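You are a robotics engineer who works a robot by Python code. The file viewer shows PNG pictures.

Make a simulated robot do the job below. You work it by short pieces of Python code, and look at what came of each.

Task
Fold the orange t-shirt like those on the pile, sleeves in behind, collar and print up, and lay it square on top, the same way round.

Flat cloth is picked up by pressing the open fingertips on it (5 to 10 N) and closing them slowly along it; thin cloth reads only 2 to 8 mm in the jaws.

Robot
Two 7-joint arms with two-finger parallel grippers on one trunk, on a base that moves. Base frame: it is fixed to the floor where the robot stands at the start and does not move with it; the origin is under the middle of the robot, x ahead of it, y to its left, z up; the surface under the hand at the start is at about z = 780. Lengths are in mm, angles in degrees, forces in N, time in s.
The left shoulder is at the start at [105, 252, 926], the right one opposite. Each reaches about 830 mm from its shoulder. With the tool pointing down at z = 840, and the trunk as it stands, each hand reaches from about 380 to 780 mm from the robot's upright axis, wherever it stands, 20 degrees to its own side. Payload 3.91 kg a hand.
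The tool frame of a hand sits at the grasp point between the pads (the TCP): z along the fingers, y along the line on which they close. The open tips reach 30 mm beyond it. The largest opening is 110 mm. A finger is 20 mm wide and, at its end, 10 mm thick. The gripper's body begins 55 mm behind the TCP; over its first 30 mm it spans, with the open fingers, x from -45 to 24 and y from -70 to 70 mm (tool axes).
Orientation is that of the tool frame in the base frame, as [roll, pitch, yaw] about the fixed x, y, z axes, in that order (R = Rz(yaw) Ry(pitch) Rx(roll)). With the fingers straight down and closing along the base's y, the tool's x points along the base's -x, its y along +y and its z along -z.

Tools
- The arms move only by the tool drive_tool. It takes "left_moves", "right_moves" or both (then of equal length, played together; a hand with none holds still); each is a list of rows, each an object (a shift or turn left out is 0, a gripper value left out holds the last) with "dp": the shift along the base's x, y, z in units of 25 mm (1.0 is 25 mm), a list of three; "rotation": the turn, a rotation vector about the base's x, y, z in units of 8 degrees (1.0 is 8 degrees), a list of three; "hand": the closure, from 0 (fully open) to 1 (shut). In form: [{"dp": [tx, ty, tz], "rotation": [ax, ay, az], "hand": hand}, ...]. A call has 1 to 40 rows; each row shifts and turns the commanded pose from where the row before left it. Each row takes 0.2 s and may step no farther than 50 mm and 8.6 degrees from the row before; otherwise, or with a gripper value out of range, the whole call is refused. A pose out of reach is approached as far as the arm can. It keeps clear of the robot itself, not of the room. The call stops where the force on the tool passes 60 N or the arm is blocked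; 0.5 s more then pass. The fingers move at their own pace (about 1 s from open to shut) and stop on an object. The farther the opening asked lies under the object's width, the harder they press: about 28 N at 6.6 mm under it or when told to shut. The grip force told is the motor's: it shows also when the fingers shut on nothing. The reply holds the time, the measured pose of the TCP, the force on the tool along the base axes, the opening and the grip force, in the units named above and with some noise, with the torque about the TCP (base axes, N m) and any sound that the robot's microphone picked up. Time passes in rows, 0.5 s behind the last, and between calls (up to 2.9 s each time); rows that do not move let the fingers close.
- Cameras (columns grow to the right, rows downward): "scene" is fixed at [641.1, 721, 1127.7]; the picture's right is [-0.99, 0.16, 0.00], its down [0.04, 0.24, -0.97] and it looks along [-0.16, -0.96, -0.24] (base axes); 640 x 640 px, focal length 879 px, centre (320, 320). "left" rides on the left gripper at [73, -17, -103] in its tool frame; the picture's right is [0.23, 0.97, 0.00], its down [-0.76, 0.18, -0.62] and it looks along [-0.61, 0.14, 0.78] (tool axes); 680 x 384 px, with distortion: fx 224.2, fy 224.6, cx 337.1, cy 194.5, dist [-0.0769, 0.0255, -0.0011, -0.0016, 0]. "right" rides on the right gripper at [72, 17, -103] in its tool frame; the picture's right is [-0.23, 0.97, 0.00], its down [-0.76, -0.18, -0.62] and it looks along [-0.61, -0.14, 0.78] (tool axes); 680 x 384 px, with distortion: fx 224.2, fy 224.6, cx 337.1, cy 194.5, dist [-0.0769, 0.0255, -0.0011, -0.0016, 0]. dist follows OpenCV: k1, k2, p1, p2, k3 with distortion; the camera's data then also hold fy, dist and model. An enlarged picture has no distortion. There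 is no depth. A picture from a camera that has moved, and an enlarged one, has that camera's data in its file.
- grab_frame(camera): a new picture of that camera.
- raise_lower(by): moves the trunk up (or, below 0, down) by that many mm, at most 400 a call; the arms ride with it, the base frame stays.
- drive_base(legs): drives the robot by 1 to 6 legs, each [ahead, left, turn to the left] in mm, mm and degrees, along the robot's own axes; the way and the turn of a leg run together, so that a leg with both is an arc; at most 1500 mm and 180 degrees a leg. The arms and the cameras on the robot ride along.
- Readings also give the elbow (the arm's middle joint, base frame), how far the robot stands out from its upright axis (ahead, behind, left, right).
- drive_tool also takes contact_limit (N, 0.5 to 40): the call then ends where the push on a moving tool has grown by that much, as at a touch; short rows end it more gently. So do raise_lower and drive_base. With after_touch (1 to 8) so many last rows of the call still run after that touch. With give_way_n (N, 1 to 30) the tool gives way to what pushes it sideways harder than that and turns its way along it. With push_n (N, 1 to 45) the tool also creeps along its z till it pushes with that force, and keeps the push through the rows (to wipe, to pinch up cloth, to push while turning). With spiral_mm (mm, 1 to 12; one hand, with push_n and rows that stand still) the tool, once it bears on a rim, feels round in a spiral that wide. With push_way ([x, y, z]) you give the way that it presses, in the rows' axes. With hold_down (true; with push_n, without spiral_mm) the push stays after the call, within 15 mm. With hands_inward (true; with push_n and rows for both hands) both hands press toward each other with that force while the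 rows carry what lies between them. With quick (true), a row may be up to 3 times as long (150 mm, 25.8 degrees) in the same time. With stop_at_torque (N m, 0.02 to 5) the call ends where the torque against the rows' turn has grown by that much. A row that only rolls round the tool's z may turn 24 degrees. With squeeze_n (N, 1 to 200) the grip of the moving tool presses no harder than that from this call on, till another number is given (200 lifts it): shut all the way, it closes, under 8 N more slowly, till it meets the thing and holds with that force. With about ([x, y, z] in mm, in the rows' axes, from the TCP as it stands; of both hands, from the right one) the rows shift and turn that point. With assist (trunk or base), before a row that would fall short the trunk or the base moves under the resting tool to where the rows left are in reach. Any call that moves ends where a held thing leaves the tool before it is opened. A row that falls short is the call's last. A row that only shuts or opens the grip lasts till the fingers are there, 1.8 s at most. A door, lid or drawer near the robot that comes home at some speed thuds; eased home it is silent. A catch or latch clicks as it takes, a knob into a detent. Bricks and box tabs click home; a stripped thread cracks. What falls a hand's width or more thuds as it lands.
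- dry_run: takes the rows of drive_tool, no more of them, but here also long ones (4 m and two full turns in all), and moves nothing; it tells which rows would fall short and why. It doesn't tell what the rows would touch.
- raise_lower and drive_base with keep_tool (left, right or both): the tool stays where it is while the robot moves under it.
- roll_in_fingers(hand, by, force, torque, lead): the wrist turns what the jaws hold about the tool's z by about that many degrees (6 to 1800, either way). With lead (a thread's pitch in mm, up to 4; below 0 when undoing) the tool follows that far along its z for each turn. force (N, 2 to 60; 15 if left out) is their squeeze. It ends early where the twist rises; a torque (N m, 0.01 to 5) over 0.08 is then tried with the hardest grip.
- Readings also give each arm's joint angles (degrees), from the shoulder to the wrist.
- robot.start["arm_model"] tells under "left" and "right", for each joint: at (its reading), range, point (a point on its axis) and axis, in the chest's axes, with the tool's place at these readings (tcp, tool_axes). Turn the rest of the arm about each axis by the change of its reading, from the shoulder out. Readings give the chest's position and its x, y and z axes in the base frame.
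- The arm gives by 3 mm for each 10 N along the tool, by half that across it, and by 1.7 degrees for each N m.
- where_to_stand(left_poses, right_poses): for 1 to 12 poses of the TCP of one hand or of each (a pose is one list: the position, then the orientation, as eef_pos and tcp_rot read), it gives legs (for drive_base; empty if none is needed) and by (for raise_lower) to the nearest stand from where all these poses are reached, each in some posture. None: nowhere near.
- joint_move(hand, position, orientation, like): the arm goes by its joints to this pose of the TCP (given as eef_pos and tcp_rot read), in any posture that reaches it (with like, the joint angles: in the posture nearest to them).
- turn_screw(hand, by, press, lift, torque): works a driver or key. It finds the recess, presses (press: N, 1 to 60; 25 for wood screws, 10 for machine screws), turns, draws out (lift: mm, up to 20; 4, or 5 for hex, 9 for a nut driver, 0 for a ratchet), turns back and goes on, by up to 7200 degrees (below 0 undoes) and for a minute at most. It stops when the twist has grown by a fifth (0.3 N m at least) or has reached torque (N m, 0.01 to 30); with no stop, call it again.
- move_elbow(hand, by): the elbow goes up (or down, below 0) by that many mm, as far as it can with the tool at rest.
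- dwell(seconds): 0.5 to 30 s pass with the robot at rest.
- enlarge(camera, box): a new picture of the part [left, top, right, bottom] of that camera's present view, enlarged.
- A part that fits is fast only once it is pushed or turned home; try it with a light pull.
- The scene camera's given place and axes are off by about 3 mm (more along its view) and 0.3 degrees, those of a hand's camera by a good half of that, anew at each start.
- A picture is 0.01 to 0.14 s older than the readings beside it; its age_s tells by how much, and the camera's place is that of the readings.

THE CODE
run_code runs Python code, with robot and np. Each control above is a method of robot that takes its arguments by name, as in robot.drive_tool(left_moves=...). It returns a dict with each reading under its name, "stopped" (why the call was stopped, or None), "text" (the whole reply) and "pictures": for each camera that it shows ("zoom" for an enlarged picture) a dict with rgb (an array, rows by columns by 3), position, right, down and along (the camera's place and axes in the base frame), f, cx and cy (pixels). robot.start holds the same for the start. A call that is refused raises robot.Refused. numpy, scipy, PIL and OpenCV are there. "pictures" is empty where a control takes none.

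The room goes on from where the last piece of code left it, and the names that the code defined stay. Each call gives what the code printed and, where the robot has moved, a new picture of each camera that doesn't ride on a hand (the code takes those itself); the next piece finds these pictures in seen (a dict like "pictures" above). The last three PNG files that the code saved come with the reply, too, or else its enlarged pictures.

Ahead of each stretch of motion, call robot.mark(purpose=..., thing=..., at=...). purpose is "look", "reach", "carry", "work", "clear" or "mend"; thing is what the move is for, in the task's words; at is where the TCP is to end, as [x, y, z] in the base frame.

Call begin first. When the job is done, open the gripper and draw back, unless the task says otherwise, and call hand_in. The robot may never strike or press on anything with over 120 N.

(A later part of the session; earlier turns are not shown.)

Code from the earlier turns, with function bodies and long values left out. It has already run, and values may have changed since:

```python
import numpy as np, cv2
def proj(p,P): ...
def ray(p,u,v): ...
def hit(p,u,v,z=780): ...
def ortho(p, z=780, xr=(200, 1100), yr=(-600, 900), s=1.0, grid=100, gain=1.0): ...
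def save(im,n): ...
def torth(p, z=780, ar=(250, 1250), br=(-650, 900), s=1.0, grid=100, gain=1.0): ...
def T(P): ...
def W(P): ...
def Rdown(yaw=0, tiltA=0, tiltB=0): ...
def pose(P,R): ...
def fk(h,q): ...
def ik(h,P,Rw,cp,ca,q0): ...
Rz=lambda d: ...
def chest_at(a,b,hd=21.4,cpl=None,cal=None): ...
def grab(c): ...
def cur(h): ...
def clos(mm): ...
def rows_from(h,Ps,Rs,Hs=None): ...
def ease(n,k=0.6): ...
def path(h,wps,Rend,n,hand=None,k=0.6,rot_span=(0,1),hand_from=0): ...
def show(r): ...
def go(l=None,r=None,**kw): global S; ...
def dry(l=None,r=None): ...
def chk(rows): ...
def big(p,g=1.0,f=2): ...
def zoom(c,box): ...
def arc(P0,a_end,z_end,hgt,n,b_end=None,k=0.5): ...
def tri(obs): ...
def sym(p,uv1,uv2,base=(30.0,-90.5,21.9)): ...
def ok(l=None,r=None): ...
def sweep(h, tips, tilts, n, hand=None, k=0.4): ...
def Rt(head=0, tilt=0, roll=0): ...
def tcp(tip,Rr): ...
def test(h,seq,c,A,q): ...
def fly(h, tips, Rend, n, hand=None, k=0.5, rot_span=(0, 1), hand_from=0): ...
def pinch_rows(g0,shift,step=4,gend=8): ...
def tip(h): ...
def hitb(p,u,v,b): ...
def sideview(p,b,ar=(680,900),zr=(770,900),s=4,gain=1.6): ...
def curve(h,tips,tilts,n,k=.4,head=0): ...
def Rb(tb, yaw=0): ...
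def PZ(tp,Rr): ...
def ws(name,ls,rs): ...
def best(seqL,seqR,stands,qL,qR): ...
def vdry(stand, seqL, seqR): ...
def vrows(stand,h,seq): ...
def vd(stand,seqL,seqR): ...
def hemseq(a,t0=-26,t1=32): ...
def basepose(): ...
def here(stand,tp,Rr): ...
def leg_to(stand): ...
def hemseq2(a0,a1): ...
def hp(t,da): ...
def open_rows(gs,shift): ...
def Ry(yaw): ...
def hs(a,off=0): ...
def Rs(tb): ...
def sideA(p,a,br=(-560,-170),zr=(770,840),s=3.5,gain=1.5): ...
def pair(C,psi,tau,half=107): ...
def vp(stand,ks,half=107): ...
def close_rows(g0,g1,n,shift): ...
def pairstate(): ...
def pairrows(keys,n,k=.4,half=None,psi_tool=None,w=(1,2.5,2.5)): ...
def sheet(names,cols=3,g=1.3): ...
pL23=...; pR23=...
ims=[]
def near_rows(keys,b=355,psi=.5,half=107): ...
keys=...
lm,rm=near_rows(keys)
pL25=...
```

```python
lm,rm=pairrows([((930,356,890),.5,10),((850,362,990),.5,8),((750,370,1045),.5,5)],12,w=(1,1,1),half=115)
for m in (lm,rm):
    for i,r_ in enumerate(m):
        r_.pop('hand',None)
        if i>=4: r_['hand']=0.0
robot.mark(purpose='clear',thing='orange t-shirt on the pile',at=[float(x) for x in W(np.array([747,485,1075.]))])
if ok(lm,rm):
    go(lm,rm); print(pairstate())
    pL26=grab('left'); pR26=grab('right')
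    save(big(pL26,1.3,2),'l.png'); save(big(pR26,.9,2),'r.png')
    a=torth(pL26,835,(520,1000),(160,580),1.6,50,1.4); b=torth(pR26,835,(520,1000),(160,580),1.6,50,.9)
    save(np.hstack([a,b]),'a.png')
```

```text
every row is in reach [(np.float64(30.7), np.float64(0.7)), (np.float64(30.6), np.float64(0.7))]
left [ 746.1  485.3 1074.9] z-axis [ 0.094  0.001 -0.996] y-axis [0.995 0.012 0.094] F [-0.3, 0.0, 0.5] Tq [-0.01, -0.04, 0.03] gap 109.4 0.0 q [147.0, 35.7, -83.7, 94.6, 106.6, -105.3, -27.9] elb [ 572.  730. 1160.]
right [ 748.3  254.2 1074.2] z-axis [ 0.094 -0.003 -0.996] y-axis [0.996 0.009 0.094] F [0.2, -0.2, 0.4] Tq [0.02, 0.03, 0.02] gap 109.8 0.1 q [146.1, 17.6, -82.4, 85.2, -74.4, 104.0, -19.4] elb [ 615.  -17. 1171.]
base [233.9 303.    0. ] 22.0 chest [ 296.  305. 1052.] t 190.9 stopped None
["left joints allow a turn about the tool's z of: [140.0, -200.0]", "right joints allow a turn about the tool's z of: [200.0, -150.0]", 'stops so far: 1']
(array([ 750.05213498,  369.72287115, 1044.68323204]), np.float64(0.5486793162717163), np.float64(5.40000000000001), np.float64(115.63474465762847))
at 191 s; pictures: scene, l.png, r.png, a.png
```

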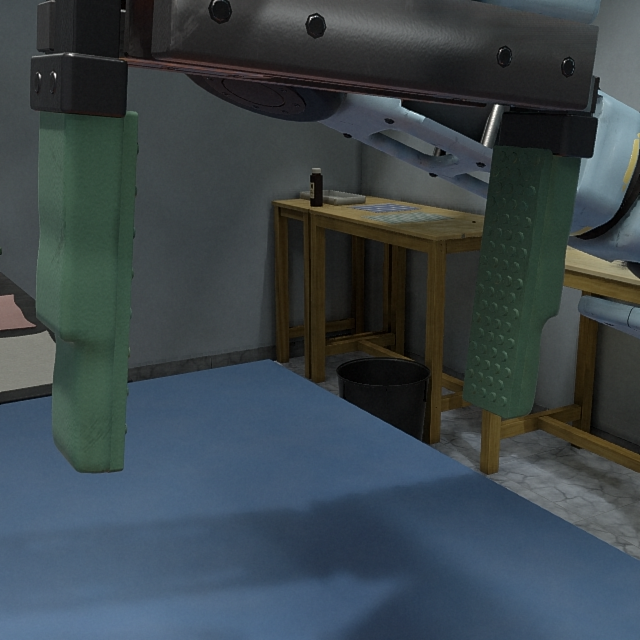

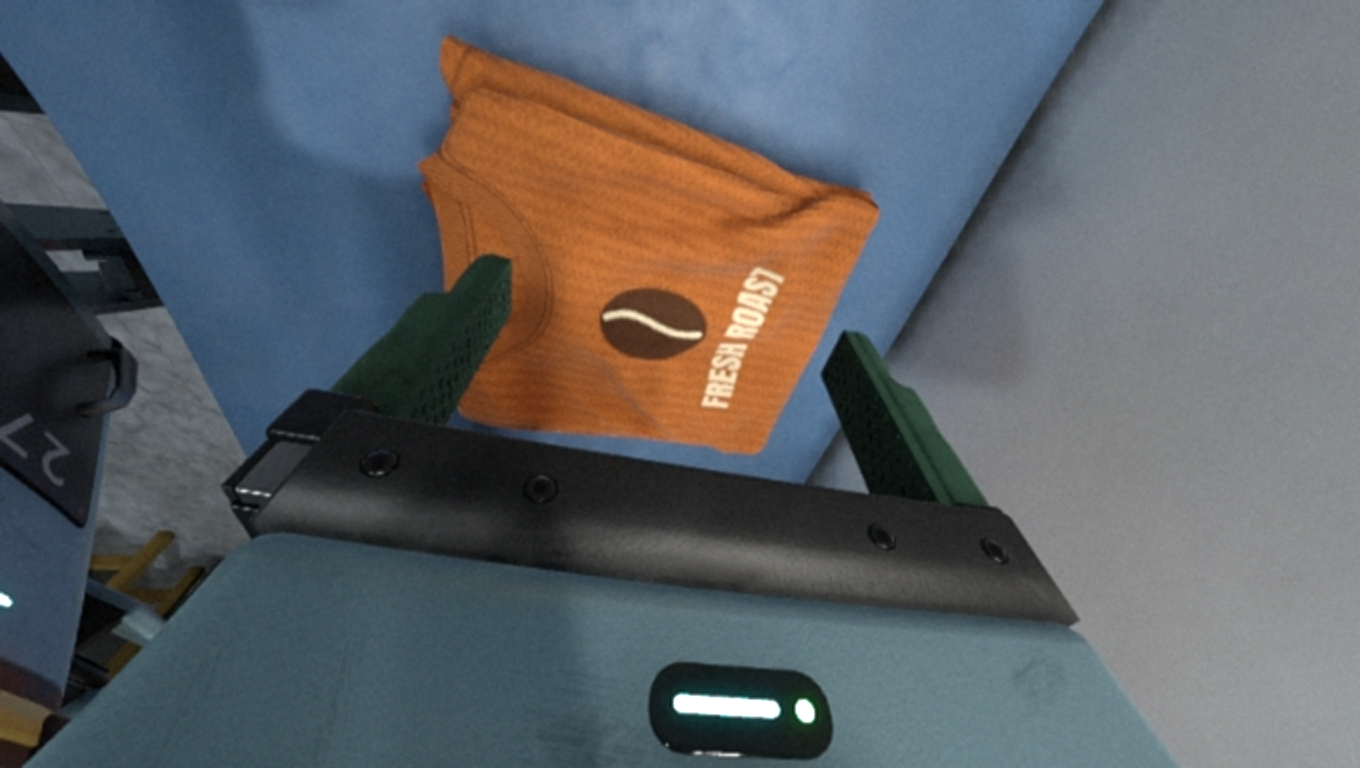

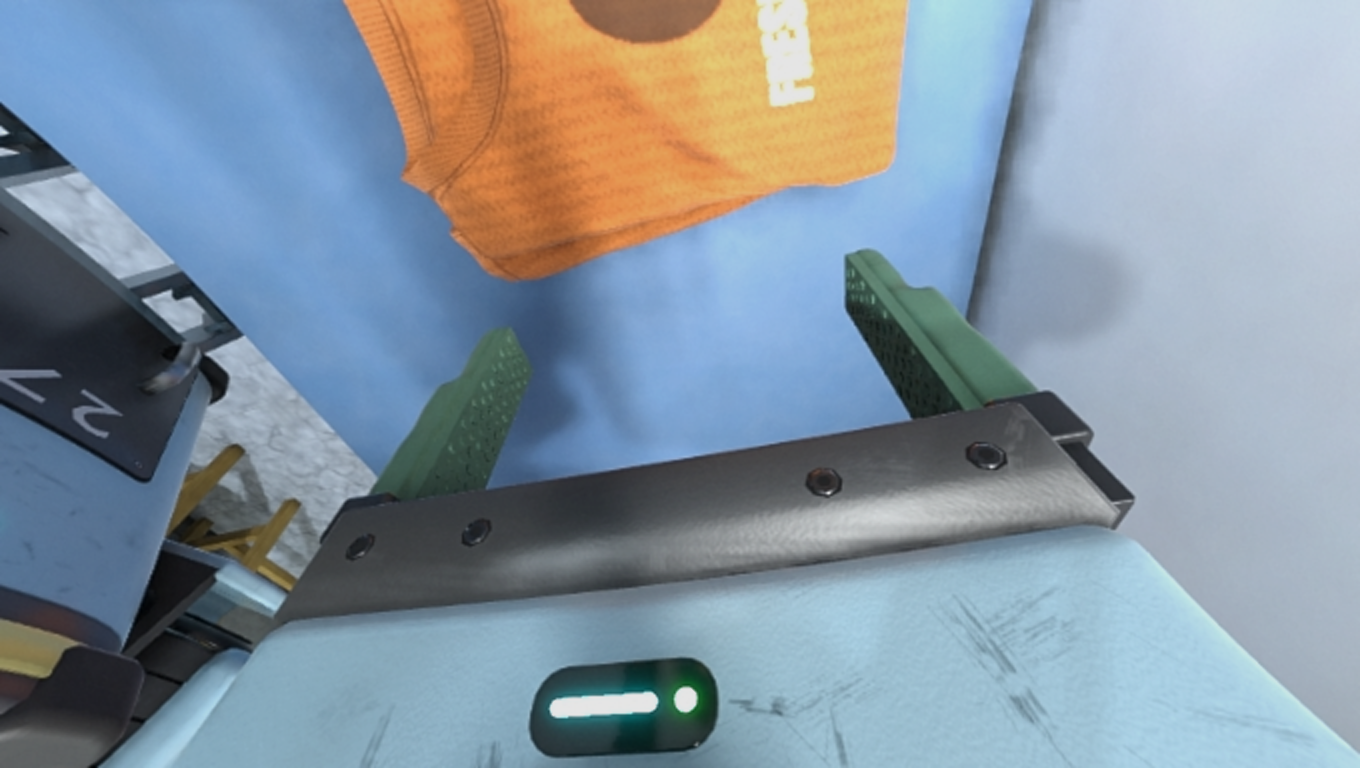

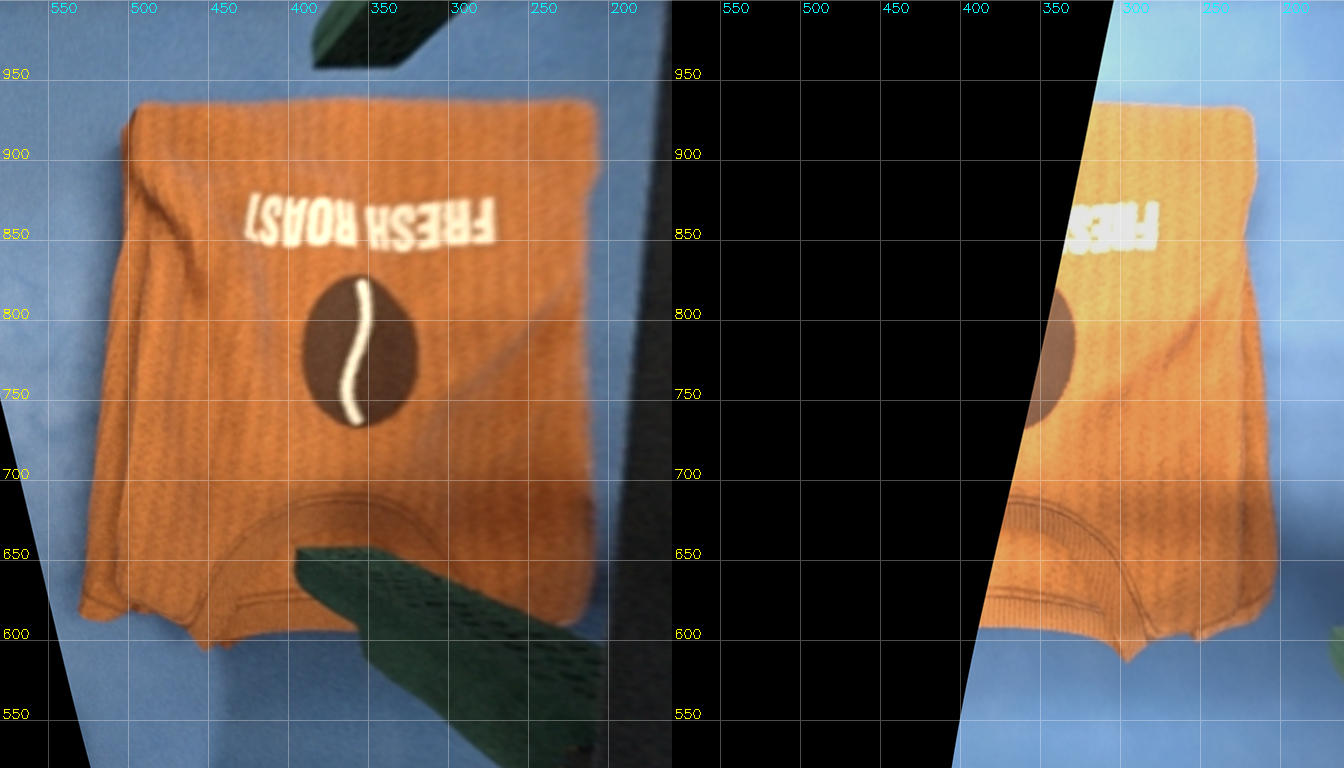

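```python
zl1=zoom('left',[195,5,345,115]); zl2=zoom('left',[195,0,455,240]); zr1=zoom('right',[190,50,350,160])
save(big(zl1,1.3,1),'l.png'); save(big(zl2,1.3,1),'l2.png'); save(big(zr1,.9,1),'r.png')
print(zl1['rgb'].shape,zr1['rgb'].shape)
```

```text
(385, 680, 3) (385, 680, 3)
at 191 s; pictures: l.png, l2.png, r.png
```

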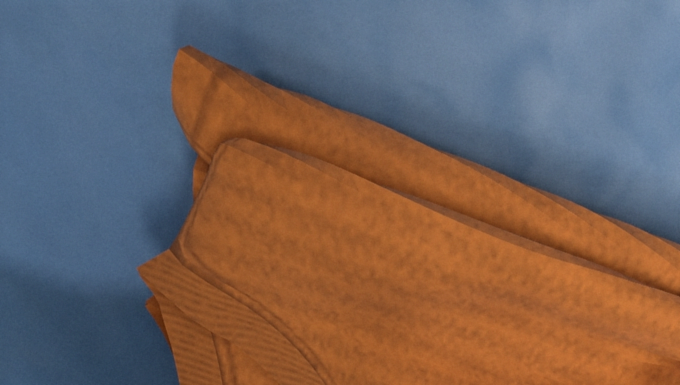

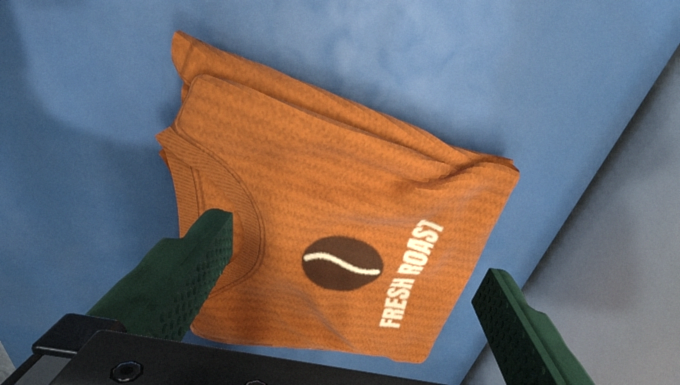

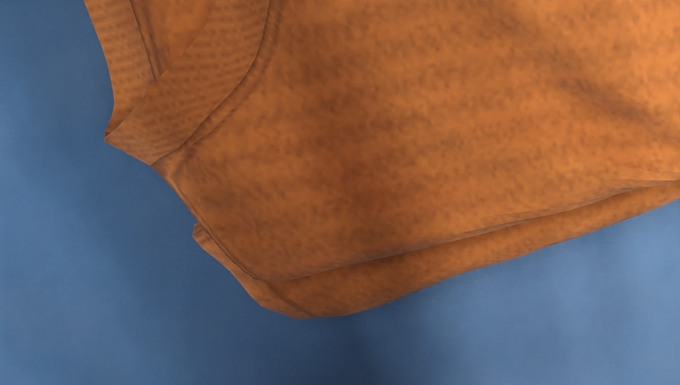

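```python
def tv(nme,z=790,ar=(450,1050),br=(-620,250),s=.75,g=1.3):
    im=torth(globals()[nme],z,ar,br,s,50,g if nme[1]=='L' else .9); cv2.putText(im,nme,(60,40),0,.7,(0,255,0),2); return im
save(np.vstack([np.hstack([tv('pL13'),tv('pR13')]),np.hstack([tv('pL14'),tv('pL16')])]),'a.png')
save(np.vstack([np.hstack([tv('pL17'),tv('pR17')]),np.hstack([tv('pL18'),tv('pR18')])]),'b.png')
save(np.hstack([tv('pL0',780,(250,1050)),tv('pL1',780,(250,1050))]),'c.png')
```

```text
at 191 s; pictures: a.png, b.png, c.png
```

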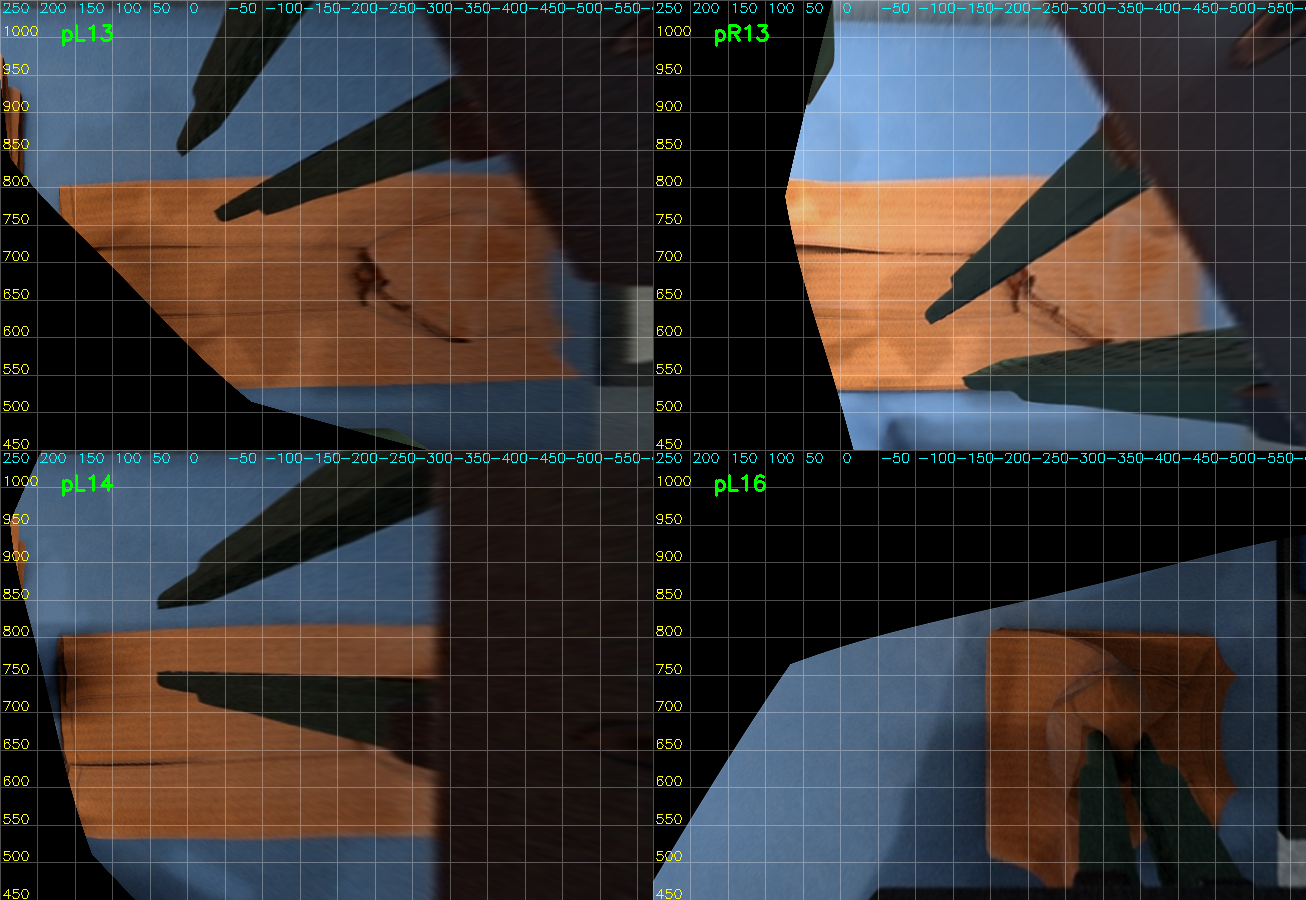

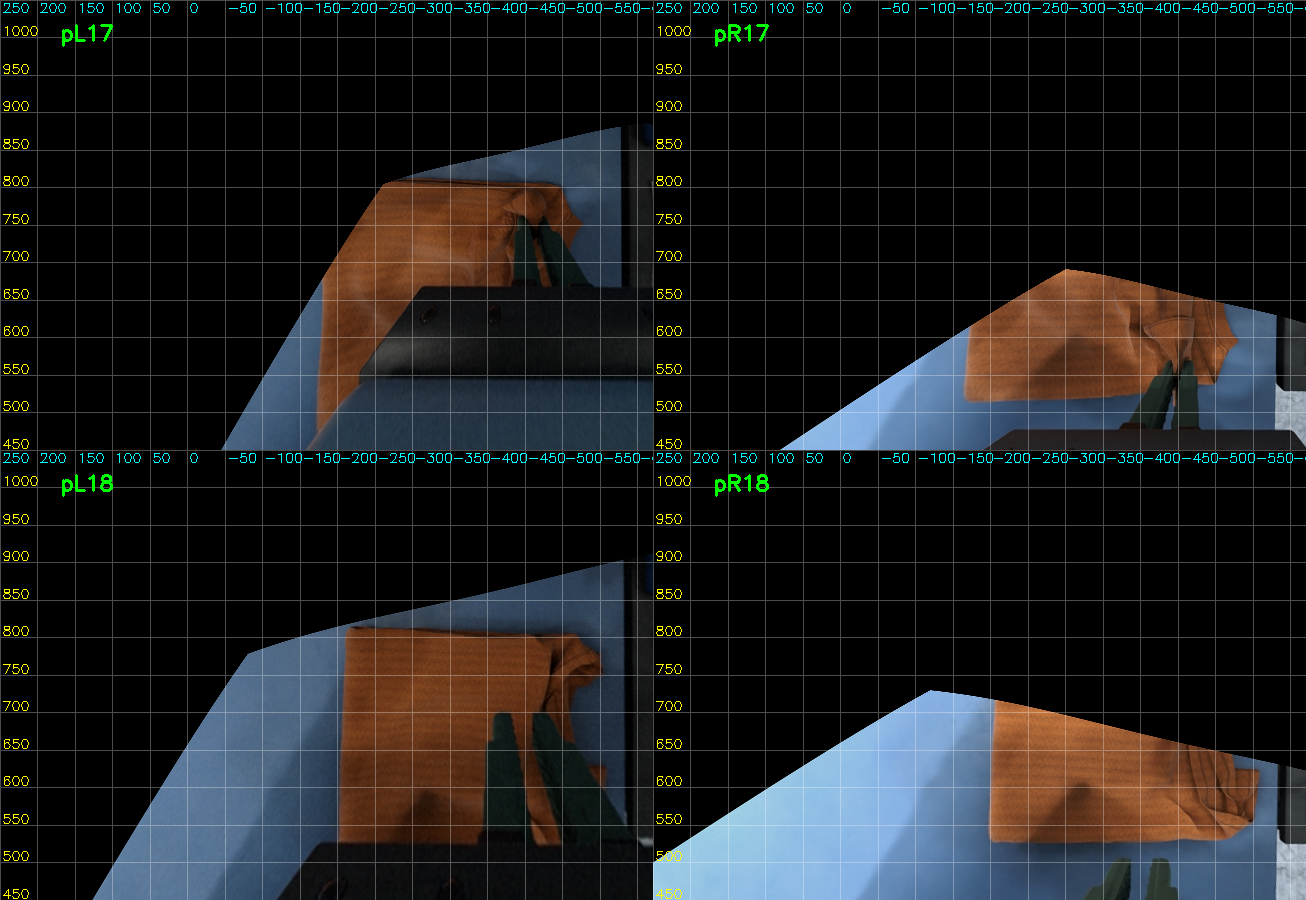

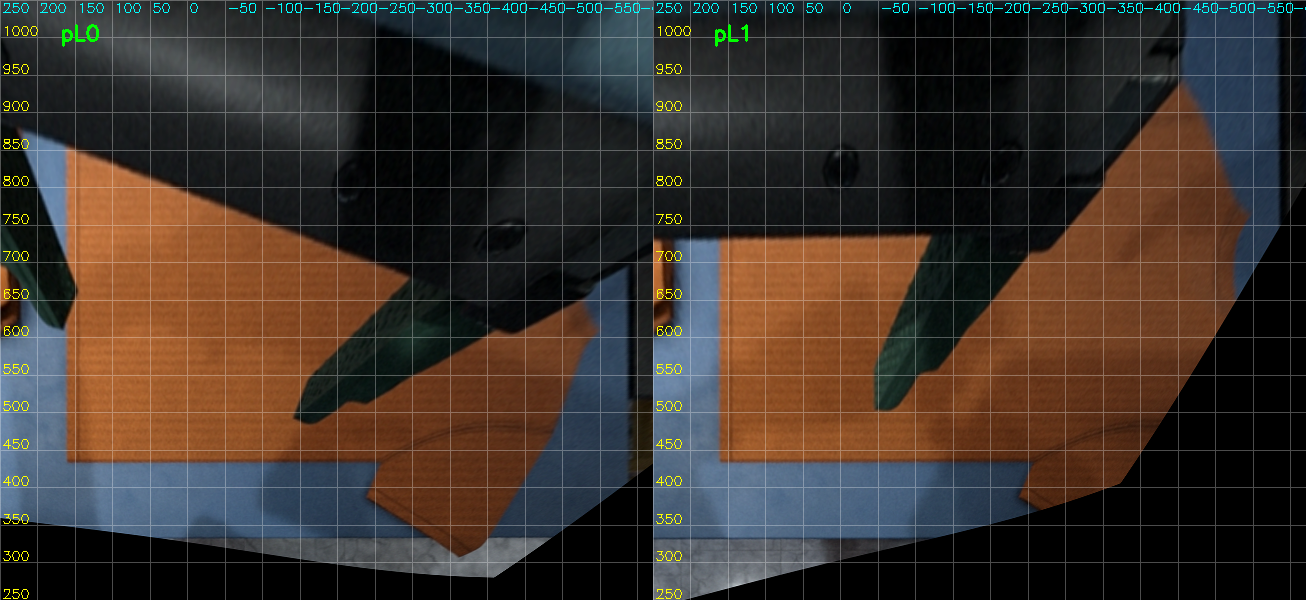

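```python
R0_=Rt(.5,0,-90)
lm=fly('left',[(705,545,960),(678,560,860),(674,560,800)],R0_,12,hand=clos(76),k=.4)
rm=fly('right',[(712,185,960),(688,168,860),(684,168,800)],R0_,12,hand=clos(76),k=.4)
print(ok(lm,rm))
st=basepose()
print(vd(st,[((674,560,800),R0_),((674,512,815),R0_),((674,545,830),R0_),((660,520,1000),R0_)],[((684,168,800),R0_),((684,212,815),R0_),((684,180,830),R0_),((660,200,1000),R0_)]))
# pile edges from earlier views
ims=[]
for nme in ['pL20','pL19','pL2','pL4']:
    im=torth(globals()[nme],815,(540,960),(180,540),.9,50,1.5); cv2.putText(im,nme,(60,40),0,.7,(0,255,0),2); ims.append(im)
save(np.hstack(ims),'a.png')
```

```text
every row is in reach [(np.float64(28.7), np.float64(0.5)), (np.float64(28.9), np.float64(0.5))]
True
OK
at 191 s; pictures: scene, a.png
```

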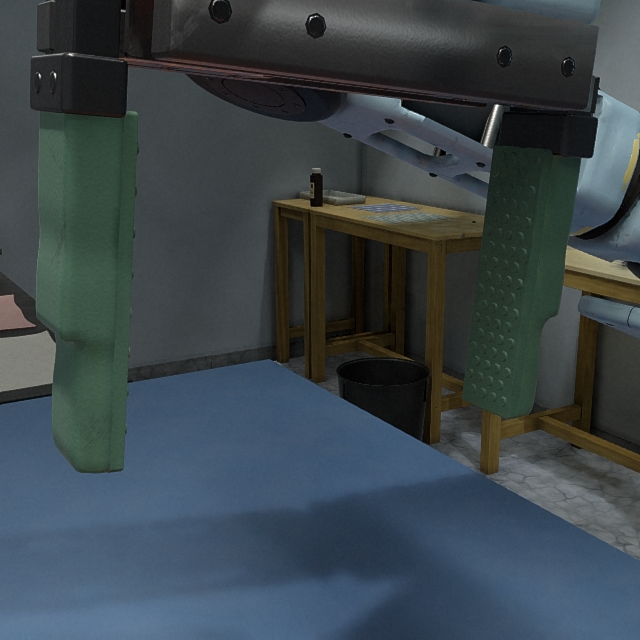

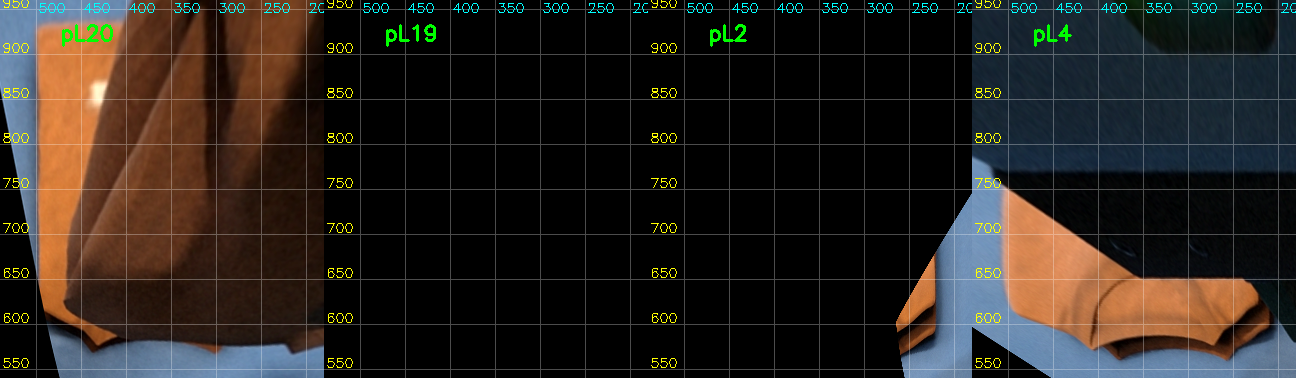

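```python
robot.mark(purpose='reach',thing='overhanging side edges of the orange t-shirt',at=[float(x) for x in W(np.array([674,560,830.]))])
go(lm,rm,) 
print(tip('left'),tip('right'))
pL27=grab('left'); pR27=grab('right')
save(big(pL27,1.4,2),'l.png'); save(big(pR27,.9,2),'r.png')
```

```text
left [673.9 559.9 829.9] z-axis [-0.003 -0.005 -1.   ] y-axis [ 1.     0.003 -0.003] F [-0.4, 0.0, 0.3] Tq [-0.01, -0.05, 0.04] gap 75.6 0.0 q [125.2, 57.3, -95.9, 121.8, 88.8, -85.5, -25.8] elb [ 514.  823. 1043.]
right [684.4 168.1 829.9] z-axis [ 0.002  0.002 -1.   ] y-axis [1.    0.009 0.002] F [-0.1, -0.3, 0.4] Tq [0.03, -0.01, 0.01] gap 76.0 0.0 q [123.8, 38.5, -94.0, 116.9, -91.6, 86.3, -11.5] elb [ 597. -127. 1040.]
base [233.9 303.    0. ] 22.0 chest [ 296.  305. 1051.] t 193.7 stopped None
["left joints allow a turn about the tool's z of: [140.0, -190.0]", "right joints allow a turn about the tool's z of: [180.0, -160.0]", 'stops so far: 1']
[673.75901404 559.76921194 799.900594  ] [684.45989509 168.115147   799.90009139]
at 194 s; pictures: scene, l.png, r.png
```

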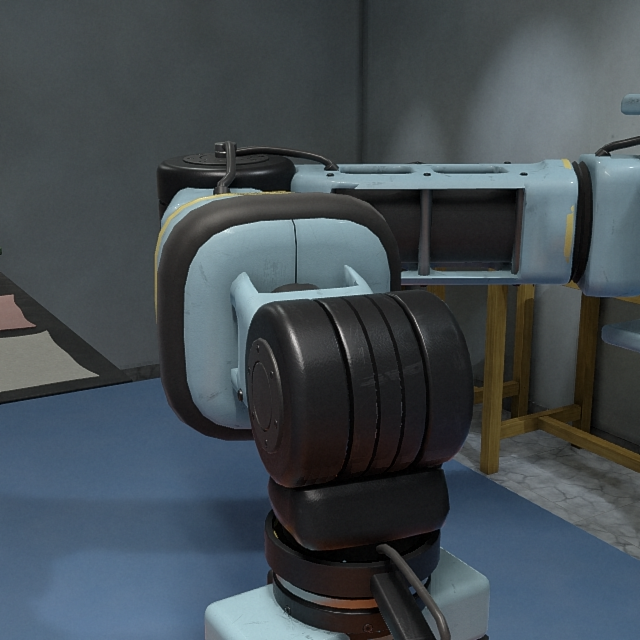

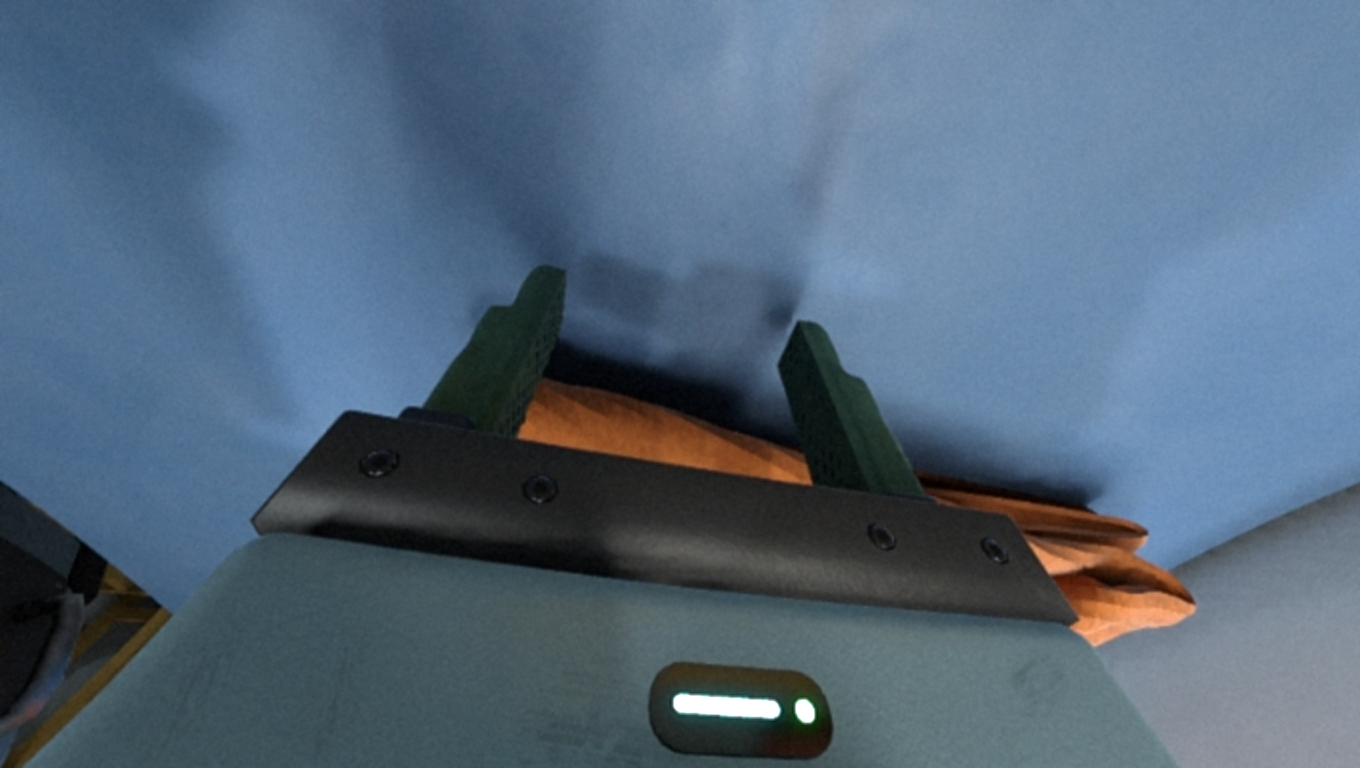

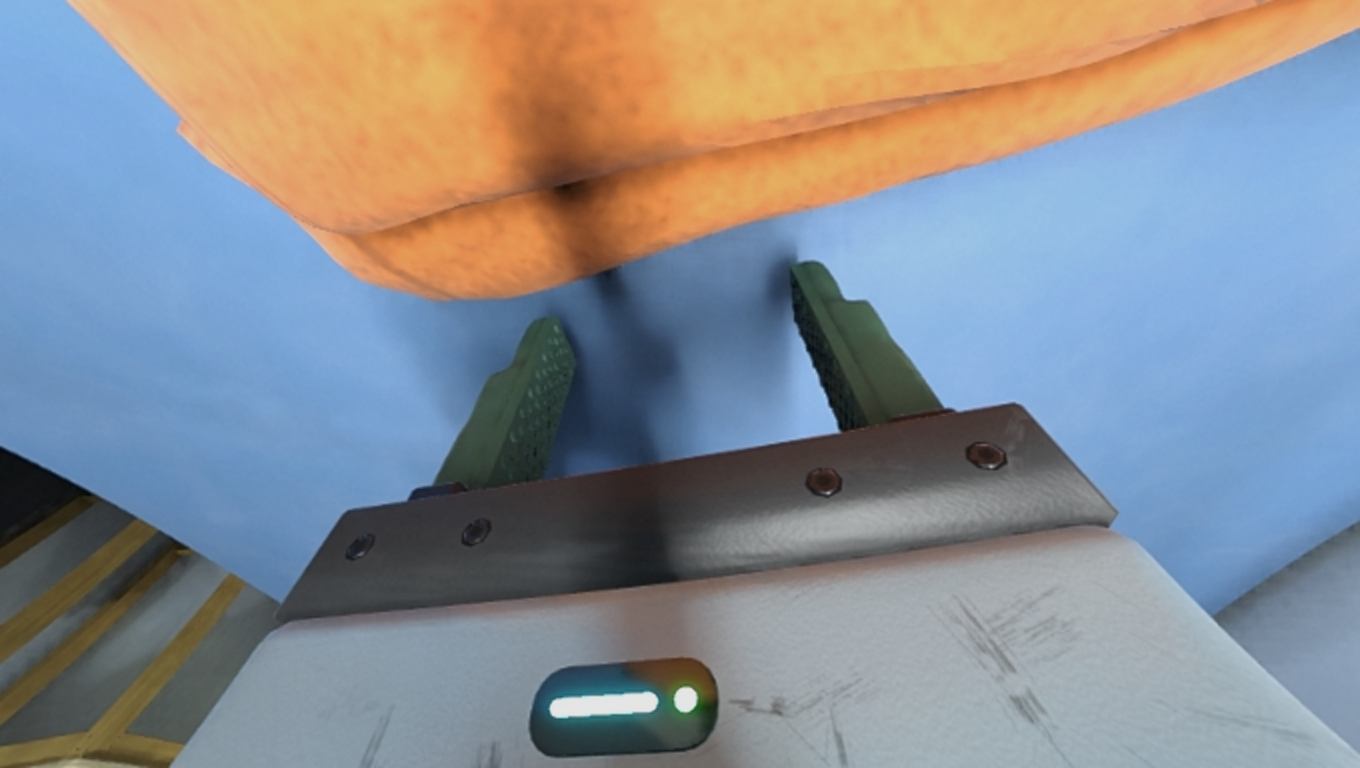

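```python
for (u,v),b_ in [((560,382),526),((660,405),523),((800,447),519)]:
    print('L',hitb(pL27,u/2,v/2,b_))
for z in (800,810,820,830):
    print(z,'R27',[T(hit(pR27,u/2,v/2,z)).round()[:2] for u,v in [(460,299),(610,268),(800,210),(1000,157)]],
      'R26',[T(hit(pR26,u/2,v/2,z)).round()[:2] for u,v in [(525,279),(600,257),(700,223)]],
      'L26',[T(hit(pL26,u/2,v/2,z)).round()[:2] for u,v in [(480,424),(550,432),(620,437)]])
print('hem corner R',tri([(pR27,177/2,130/2),(pR26,451/2,233/2)]))
print('shoulder R',tri([(pR27,345/2,235/2),(pR26,500/2,262/2)]))
zl=zoom('left',[440,220,640,340]); save(big(zl,1.4,1),'l.png')
```

```text
L [638.22611965 526.         805.16271692]
L [675.93466799 523.         804.29312656]
L [733.61287579 519.         809.69282135]
800 R27 [array([617., 190.]), array([669., 189.]), array([728., 194.]), array([785., 197.])] R26 [array([626., 191.]), array([695., 193.]), array([785., 199.])] L26 [array([622., 173.]), array([699., 173.]), array([781., 177.])]
810 R27 [array([624., 194.]), array([671., 193.]), array([726., 197.]), array([778., 200.])] R26 [array([630., 194.]), array([697., 196.]), array([784., 203.])] L26 [array([624., 184.]), array([700., 183.]), array([779., 187.])]
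820 R27 [array([630., 197.]), array([674., 196.]), array([724., 201.]), array([772., 204.])] R26 [array([633., 198.]), array([699., 200.]), array([784., 206.])] L26 [array([627., 194.]), array([700., 193.]), array([777., 197.])]
830 R27 [array([636., 201.]), array([676., 200.]), array([722., 204.]), array([766., 207.])] R26 [array([636., 202.]), array([700., 203.]), array([783., 210.])] L26 [array([629., 204.]), array([701., 203.]), array([776., 207.])]
hem corner R (array([598., 251., 830.]), [1.4, 0.3])
shoulder R (array([629., 225., 845.]), [1.1, 0.3])
at 194 s; pictures: l.png
```

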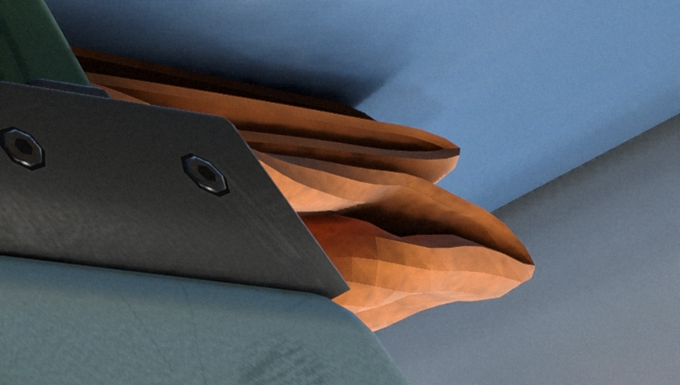

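```python
print('my far-left corner',tri([(pL27,1195/2,607/2),(pL26,879/2,209/2)]))
print('pile far-left',hitb(pL27,1147/2,536/2,498))
for uv in [(1090,644),(1130,630),(1100,585),(1060,576)]:
    print(uv,[hitb(pL27,uv[0]/2,uv[1]/2,b_).round() for b_ in (495,470)])
print(tri([(pL25,666/2,200/2),(pL26,877/2,207/2)]),tri([(pL25,666/2,200/2),(pL27,1195/2,607/2)]))
```

```text
my far-left corner (array([927., 497., 846.]), [0.3, 0.2])
pile far-left [938.84354791 498.         809.83315405]
(1090, 644) [array([854., 495., 867.]), array([890., 470., 855.])]
(1130, 630) [array([881., 495., 859.]), array([922., 470., 846.])]
(1100, 585) [array([884., 495., 840.]), array([925., 470., 823.])]
(1060, 576) [array([863., 495., 838.]), array([901., 470., 821.])]
(array([928., 497., 840.]), [0.6, 0.2]) (array([927., 498., 846.]), [1.4, 1.0])
at 194 s; pictures: none, as the robot has not moved
```

```python
lm=fly('left',[(674,540,793),(674,530,802),(674,521,813),(674,510,821)],None,10,k=.3)
rm=fly('right',[(684,186,811),(684,196,815),(684,205,819),(684,214,823)],None,10,k=.3)
robot.mark(purpose='work',thing='square the side edges of the orange t-shirt with the pile',at=[float(x) for x in W(np.array([674,510,851.]))])
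if ok(lm,rm):
    go(lm,rm,contact_limit=8)
    print(tip('left'),tip('right'))
    pL28=grab('left'); pR28=grab('right')
    save(big(pL28,1.4,2),'l.png'); save(big(pR28,.9,2),'r.png')
```

```text
every row is in reach [(np.float64(7.7), np.float64(0.0)), (np.float64(6.0), np.float64(0.0))]
left [674.2 510.2 851. ] z-axis [-0.003 -0.004 -1.   ] y-axis [ 1.     0.003 -0.003] F [-0.8, 1.5, 0.4] Tq [0.01, 0.02, -0.04] gap 75.6 0.0 q [126.4, 49.3, -93.2, 121.2, 91.3, -88.0, -18.4] elb [ 549.  793. 1051.]
right [683.7 214.3 853.9] z-axis [-0.003 -0.005 -1.   ] y-axis [ 1.     0.009 -0.003] F [0.6, -1.1, 0.8] Tq [-0.02, 0.06, 0.03] gap 76.0 0.1 q [125.6, 30.4, -91.8, 113.2, -88.5, 89.0, -7.3] elb [ 619.  -85. 1050.]
base [233.9 303.    0. ] 22.0 chest [ 296.  305. 1051.] t 196.6 stopped None
["left joints allow a turn about the tool's z of: [150.0, -190.0]", "right joints allow a turn about the tool's z of: [180.0, -160.0]", 'stops so far: 1']
[674.12605643 510.05657147 821.00036554] [683.62789894 214.13887913 823.900594  ]
at 197 s; pictures: scene, l.png, r.png
```

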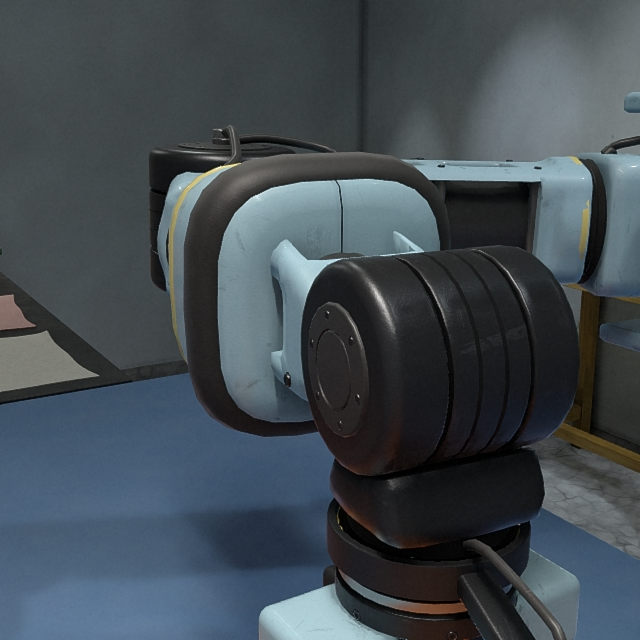

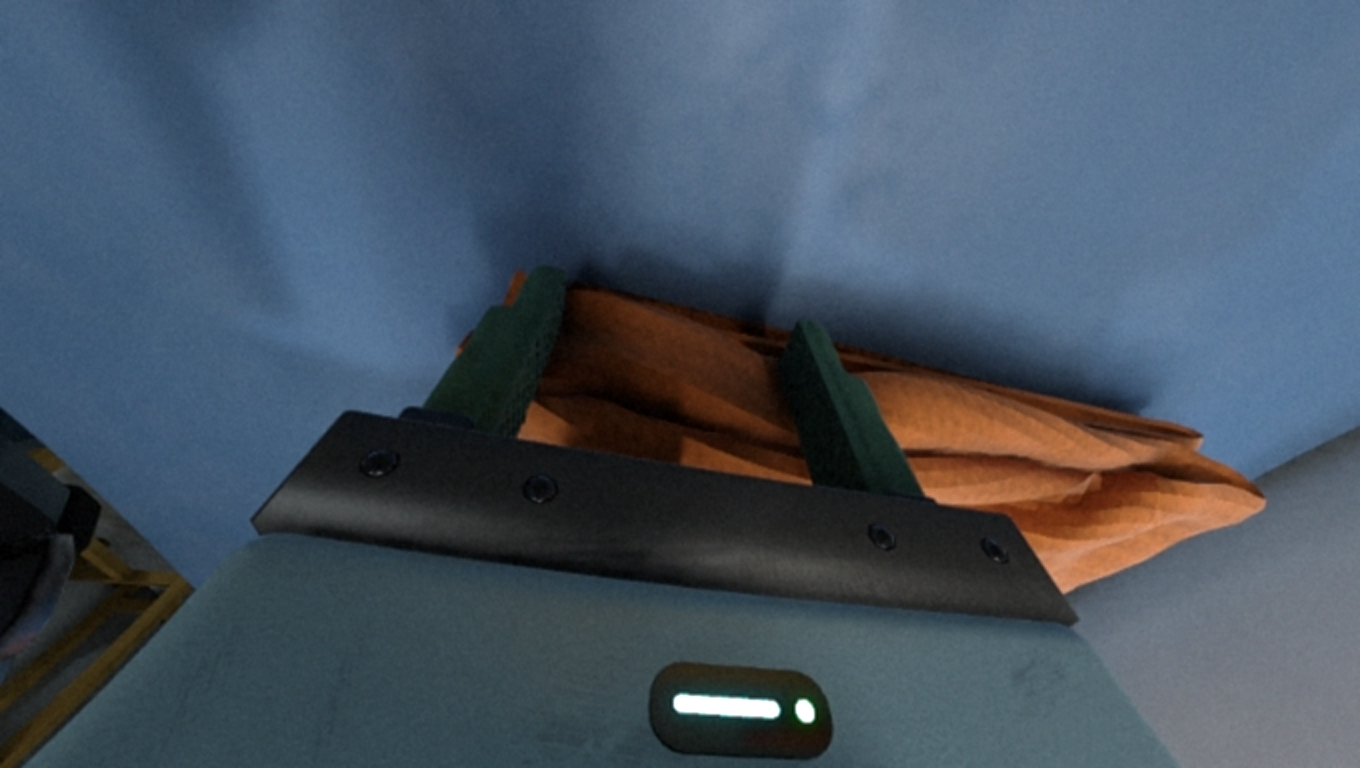

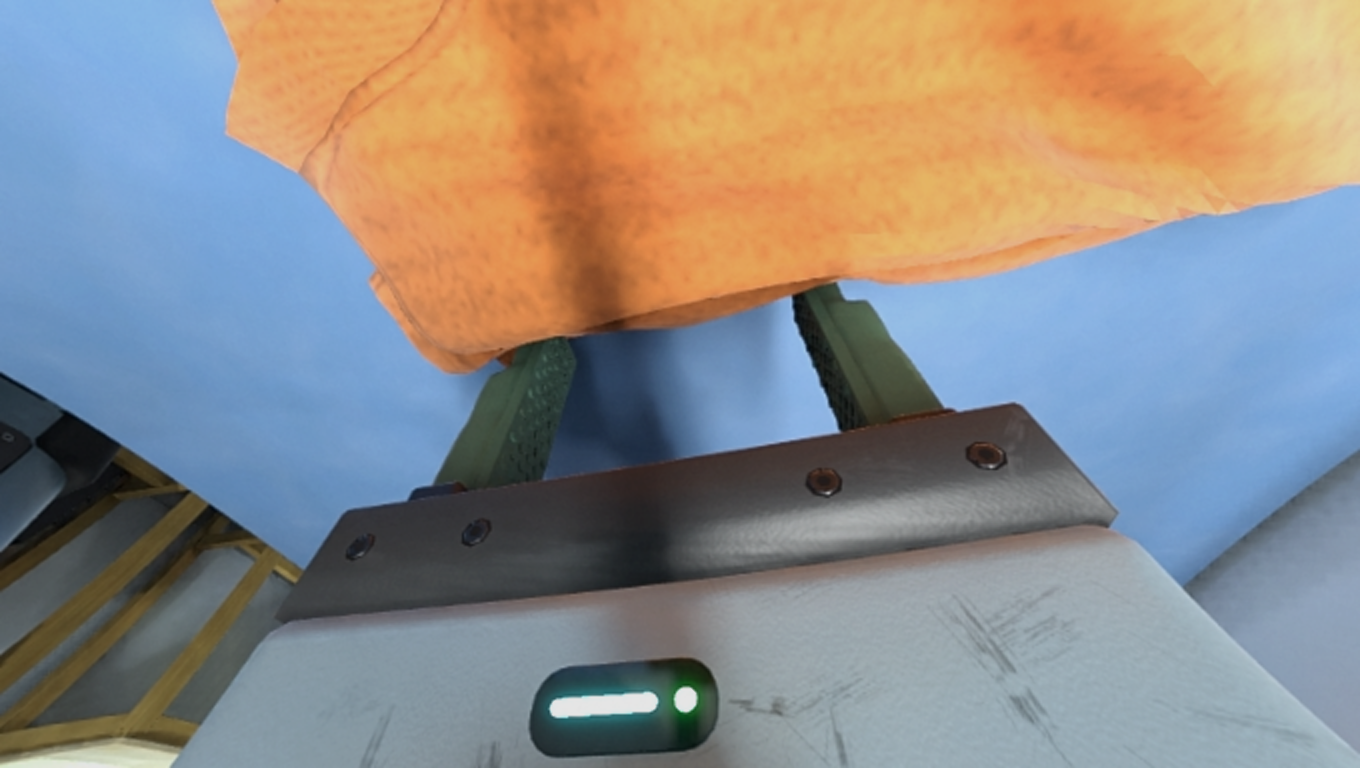

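```python
lm=fly('left',[(674,530,823),(674,550,838)],None,5,k=.3)
rm=fly('right',[(684,195,826),(684,176,840)],None,5,k=.3)
robot.mark(purpose='clear',thing='orange t-shirt on the pile',at=[float(x) for x in W(np.array([674,550,868.]))])
if ok(lm,rm):
    go(lm,rm)
    pL29=grab('left'); pR29=grab('right')
    save(big(pL29,1.4,2),'l.png'); save(big(pR29,.9,2),'r.png')
    a=np.hstack([torth(p_,825,(560,860),(150,300),2.5,25,.9) for p_ in (pR27,pR28,pR29)])
    save(a,'a.png')
```

```text
every row is in reach [(np.float64(9.9), np.float64(0.0)), (np.float64(9.4), np.float64(0.0))]
left [673.8 550.  868. ] z-axis [-0.003 -0.007 -1.   ] y-axis [ 1.     0.003 -0.003] F [0.0, -0.2, -0.4] Tq [0.03, 0.0, -0.01] gap 75.6 0.1 q [127.5, 55.9, -91.7, 121.8, 93.1, -89.9, -24.4] elb [ 519.  818. 1056.]
right [684.  175.7 870. ] z-axis [-0.002 -0.004 -1.   ] y-axis [ 1.     0.009 -0.002] F [0.0, -0.2, -0.3] Tq [0.03, 0.0, -0.01] gap 76.0 0.2 q [127.5, 37.0, -91.5, 116.2, -86.6, 89.6, -10.8] elb [ 600. -120. 1061.]
base [233.9 303.    0. ] 22.0 chest [ 296.  306. 1053.] t 199.2 stopped None
["left joints allow a turn about the tool's z of: [140.0, -190.0]", "right joints allow a turn about the tool's z of: [180.0, -160.0]", 'stops so far: 1']
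at 199 s; pictures: scene, l.png, r.png, a.png
```

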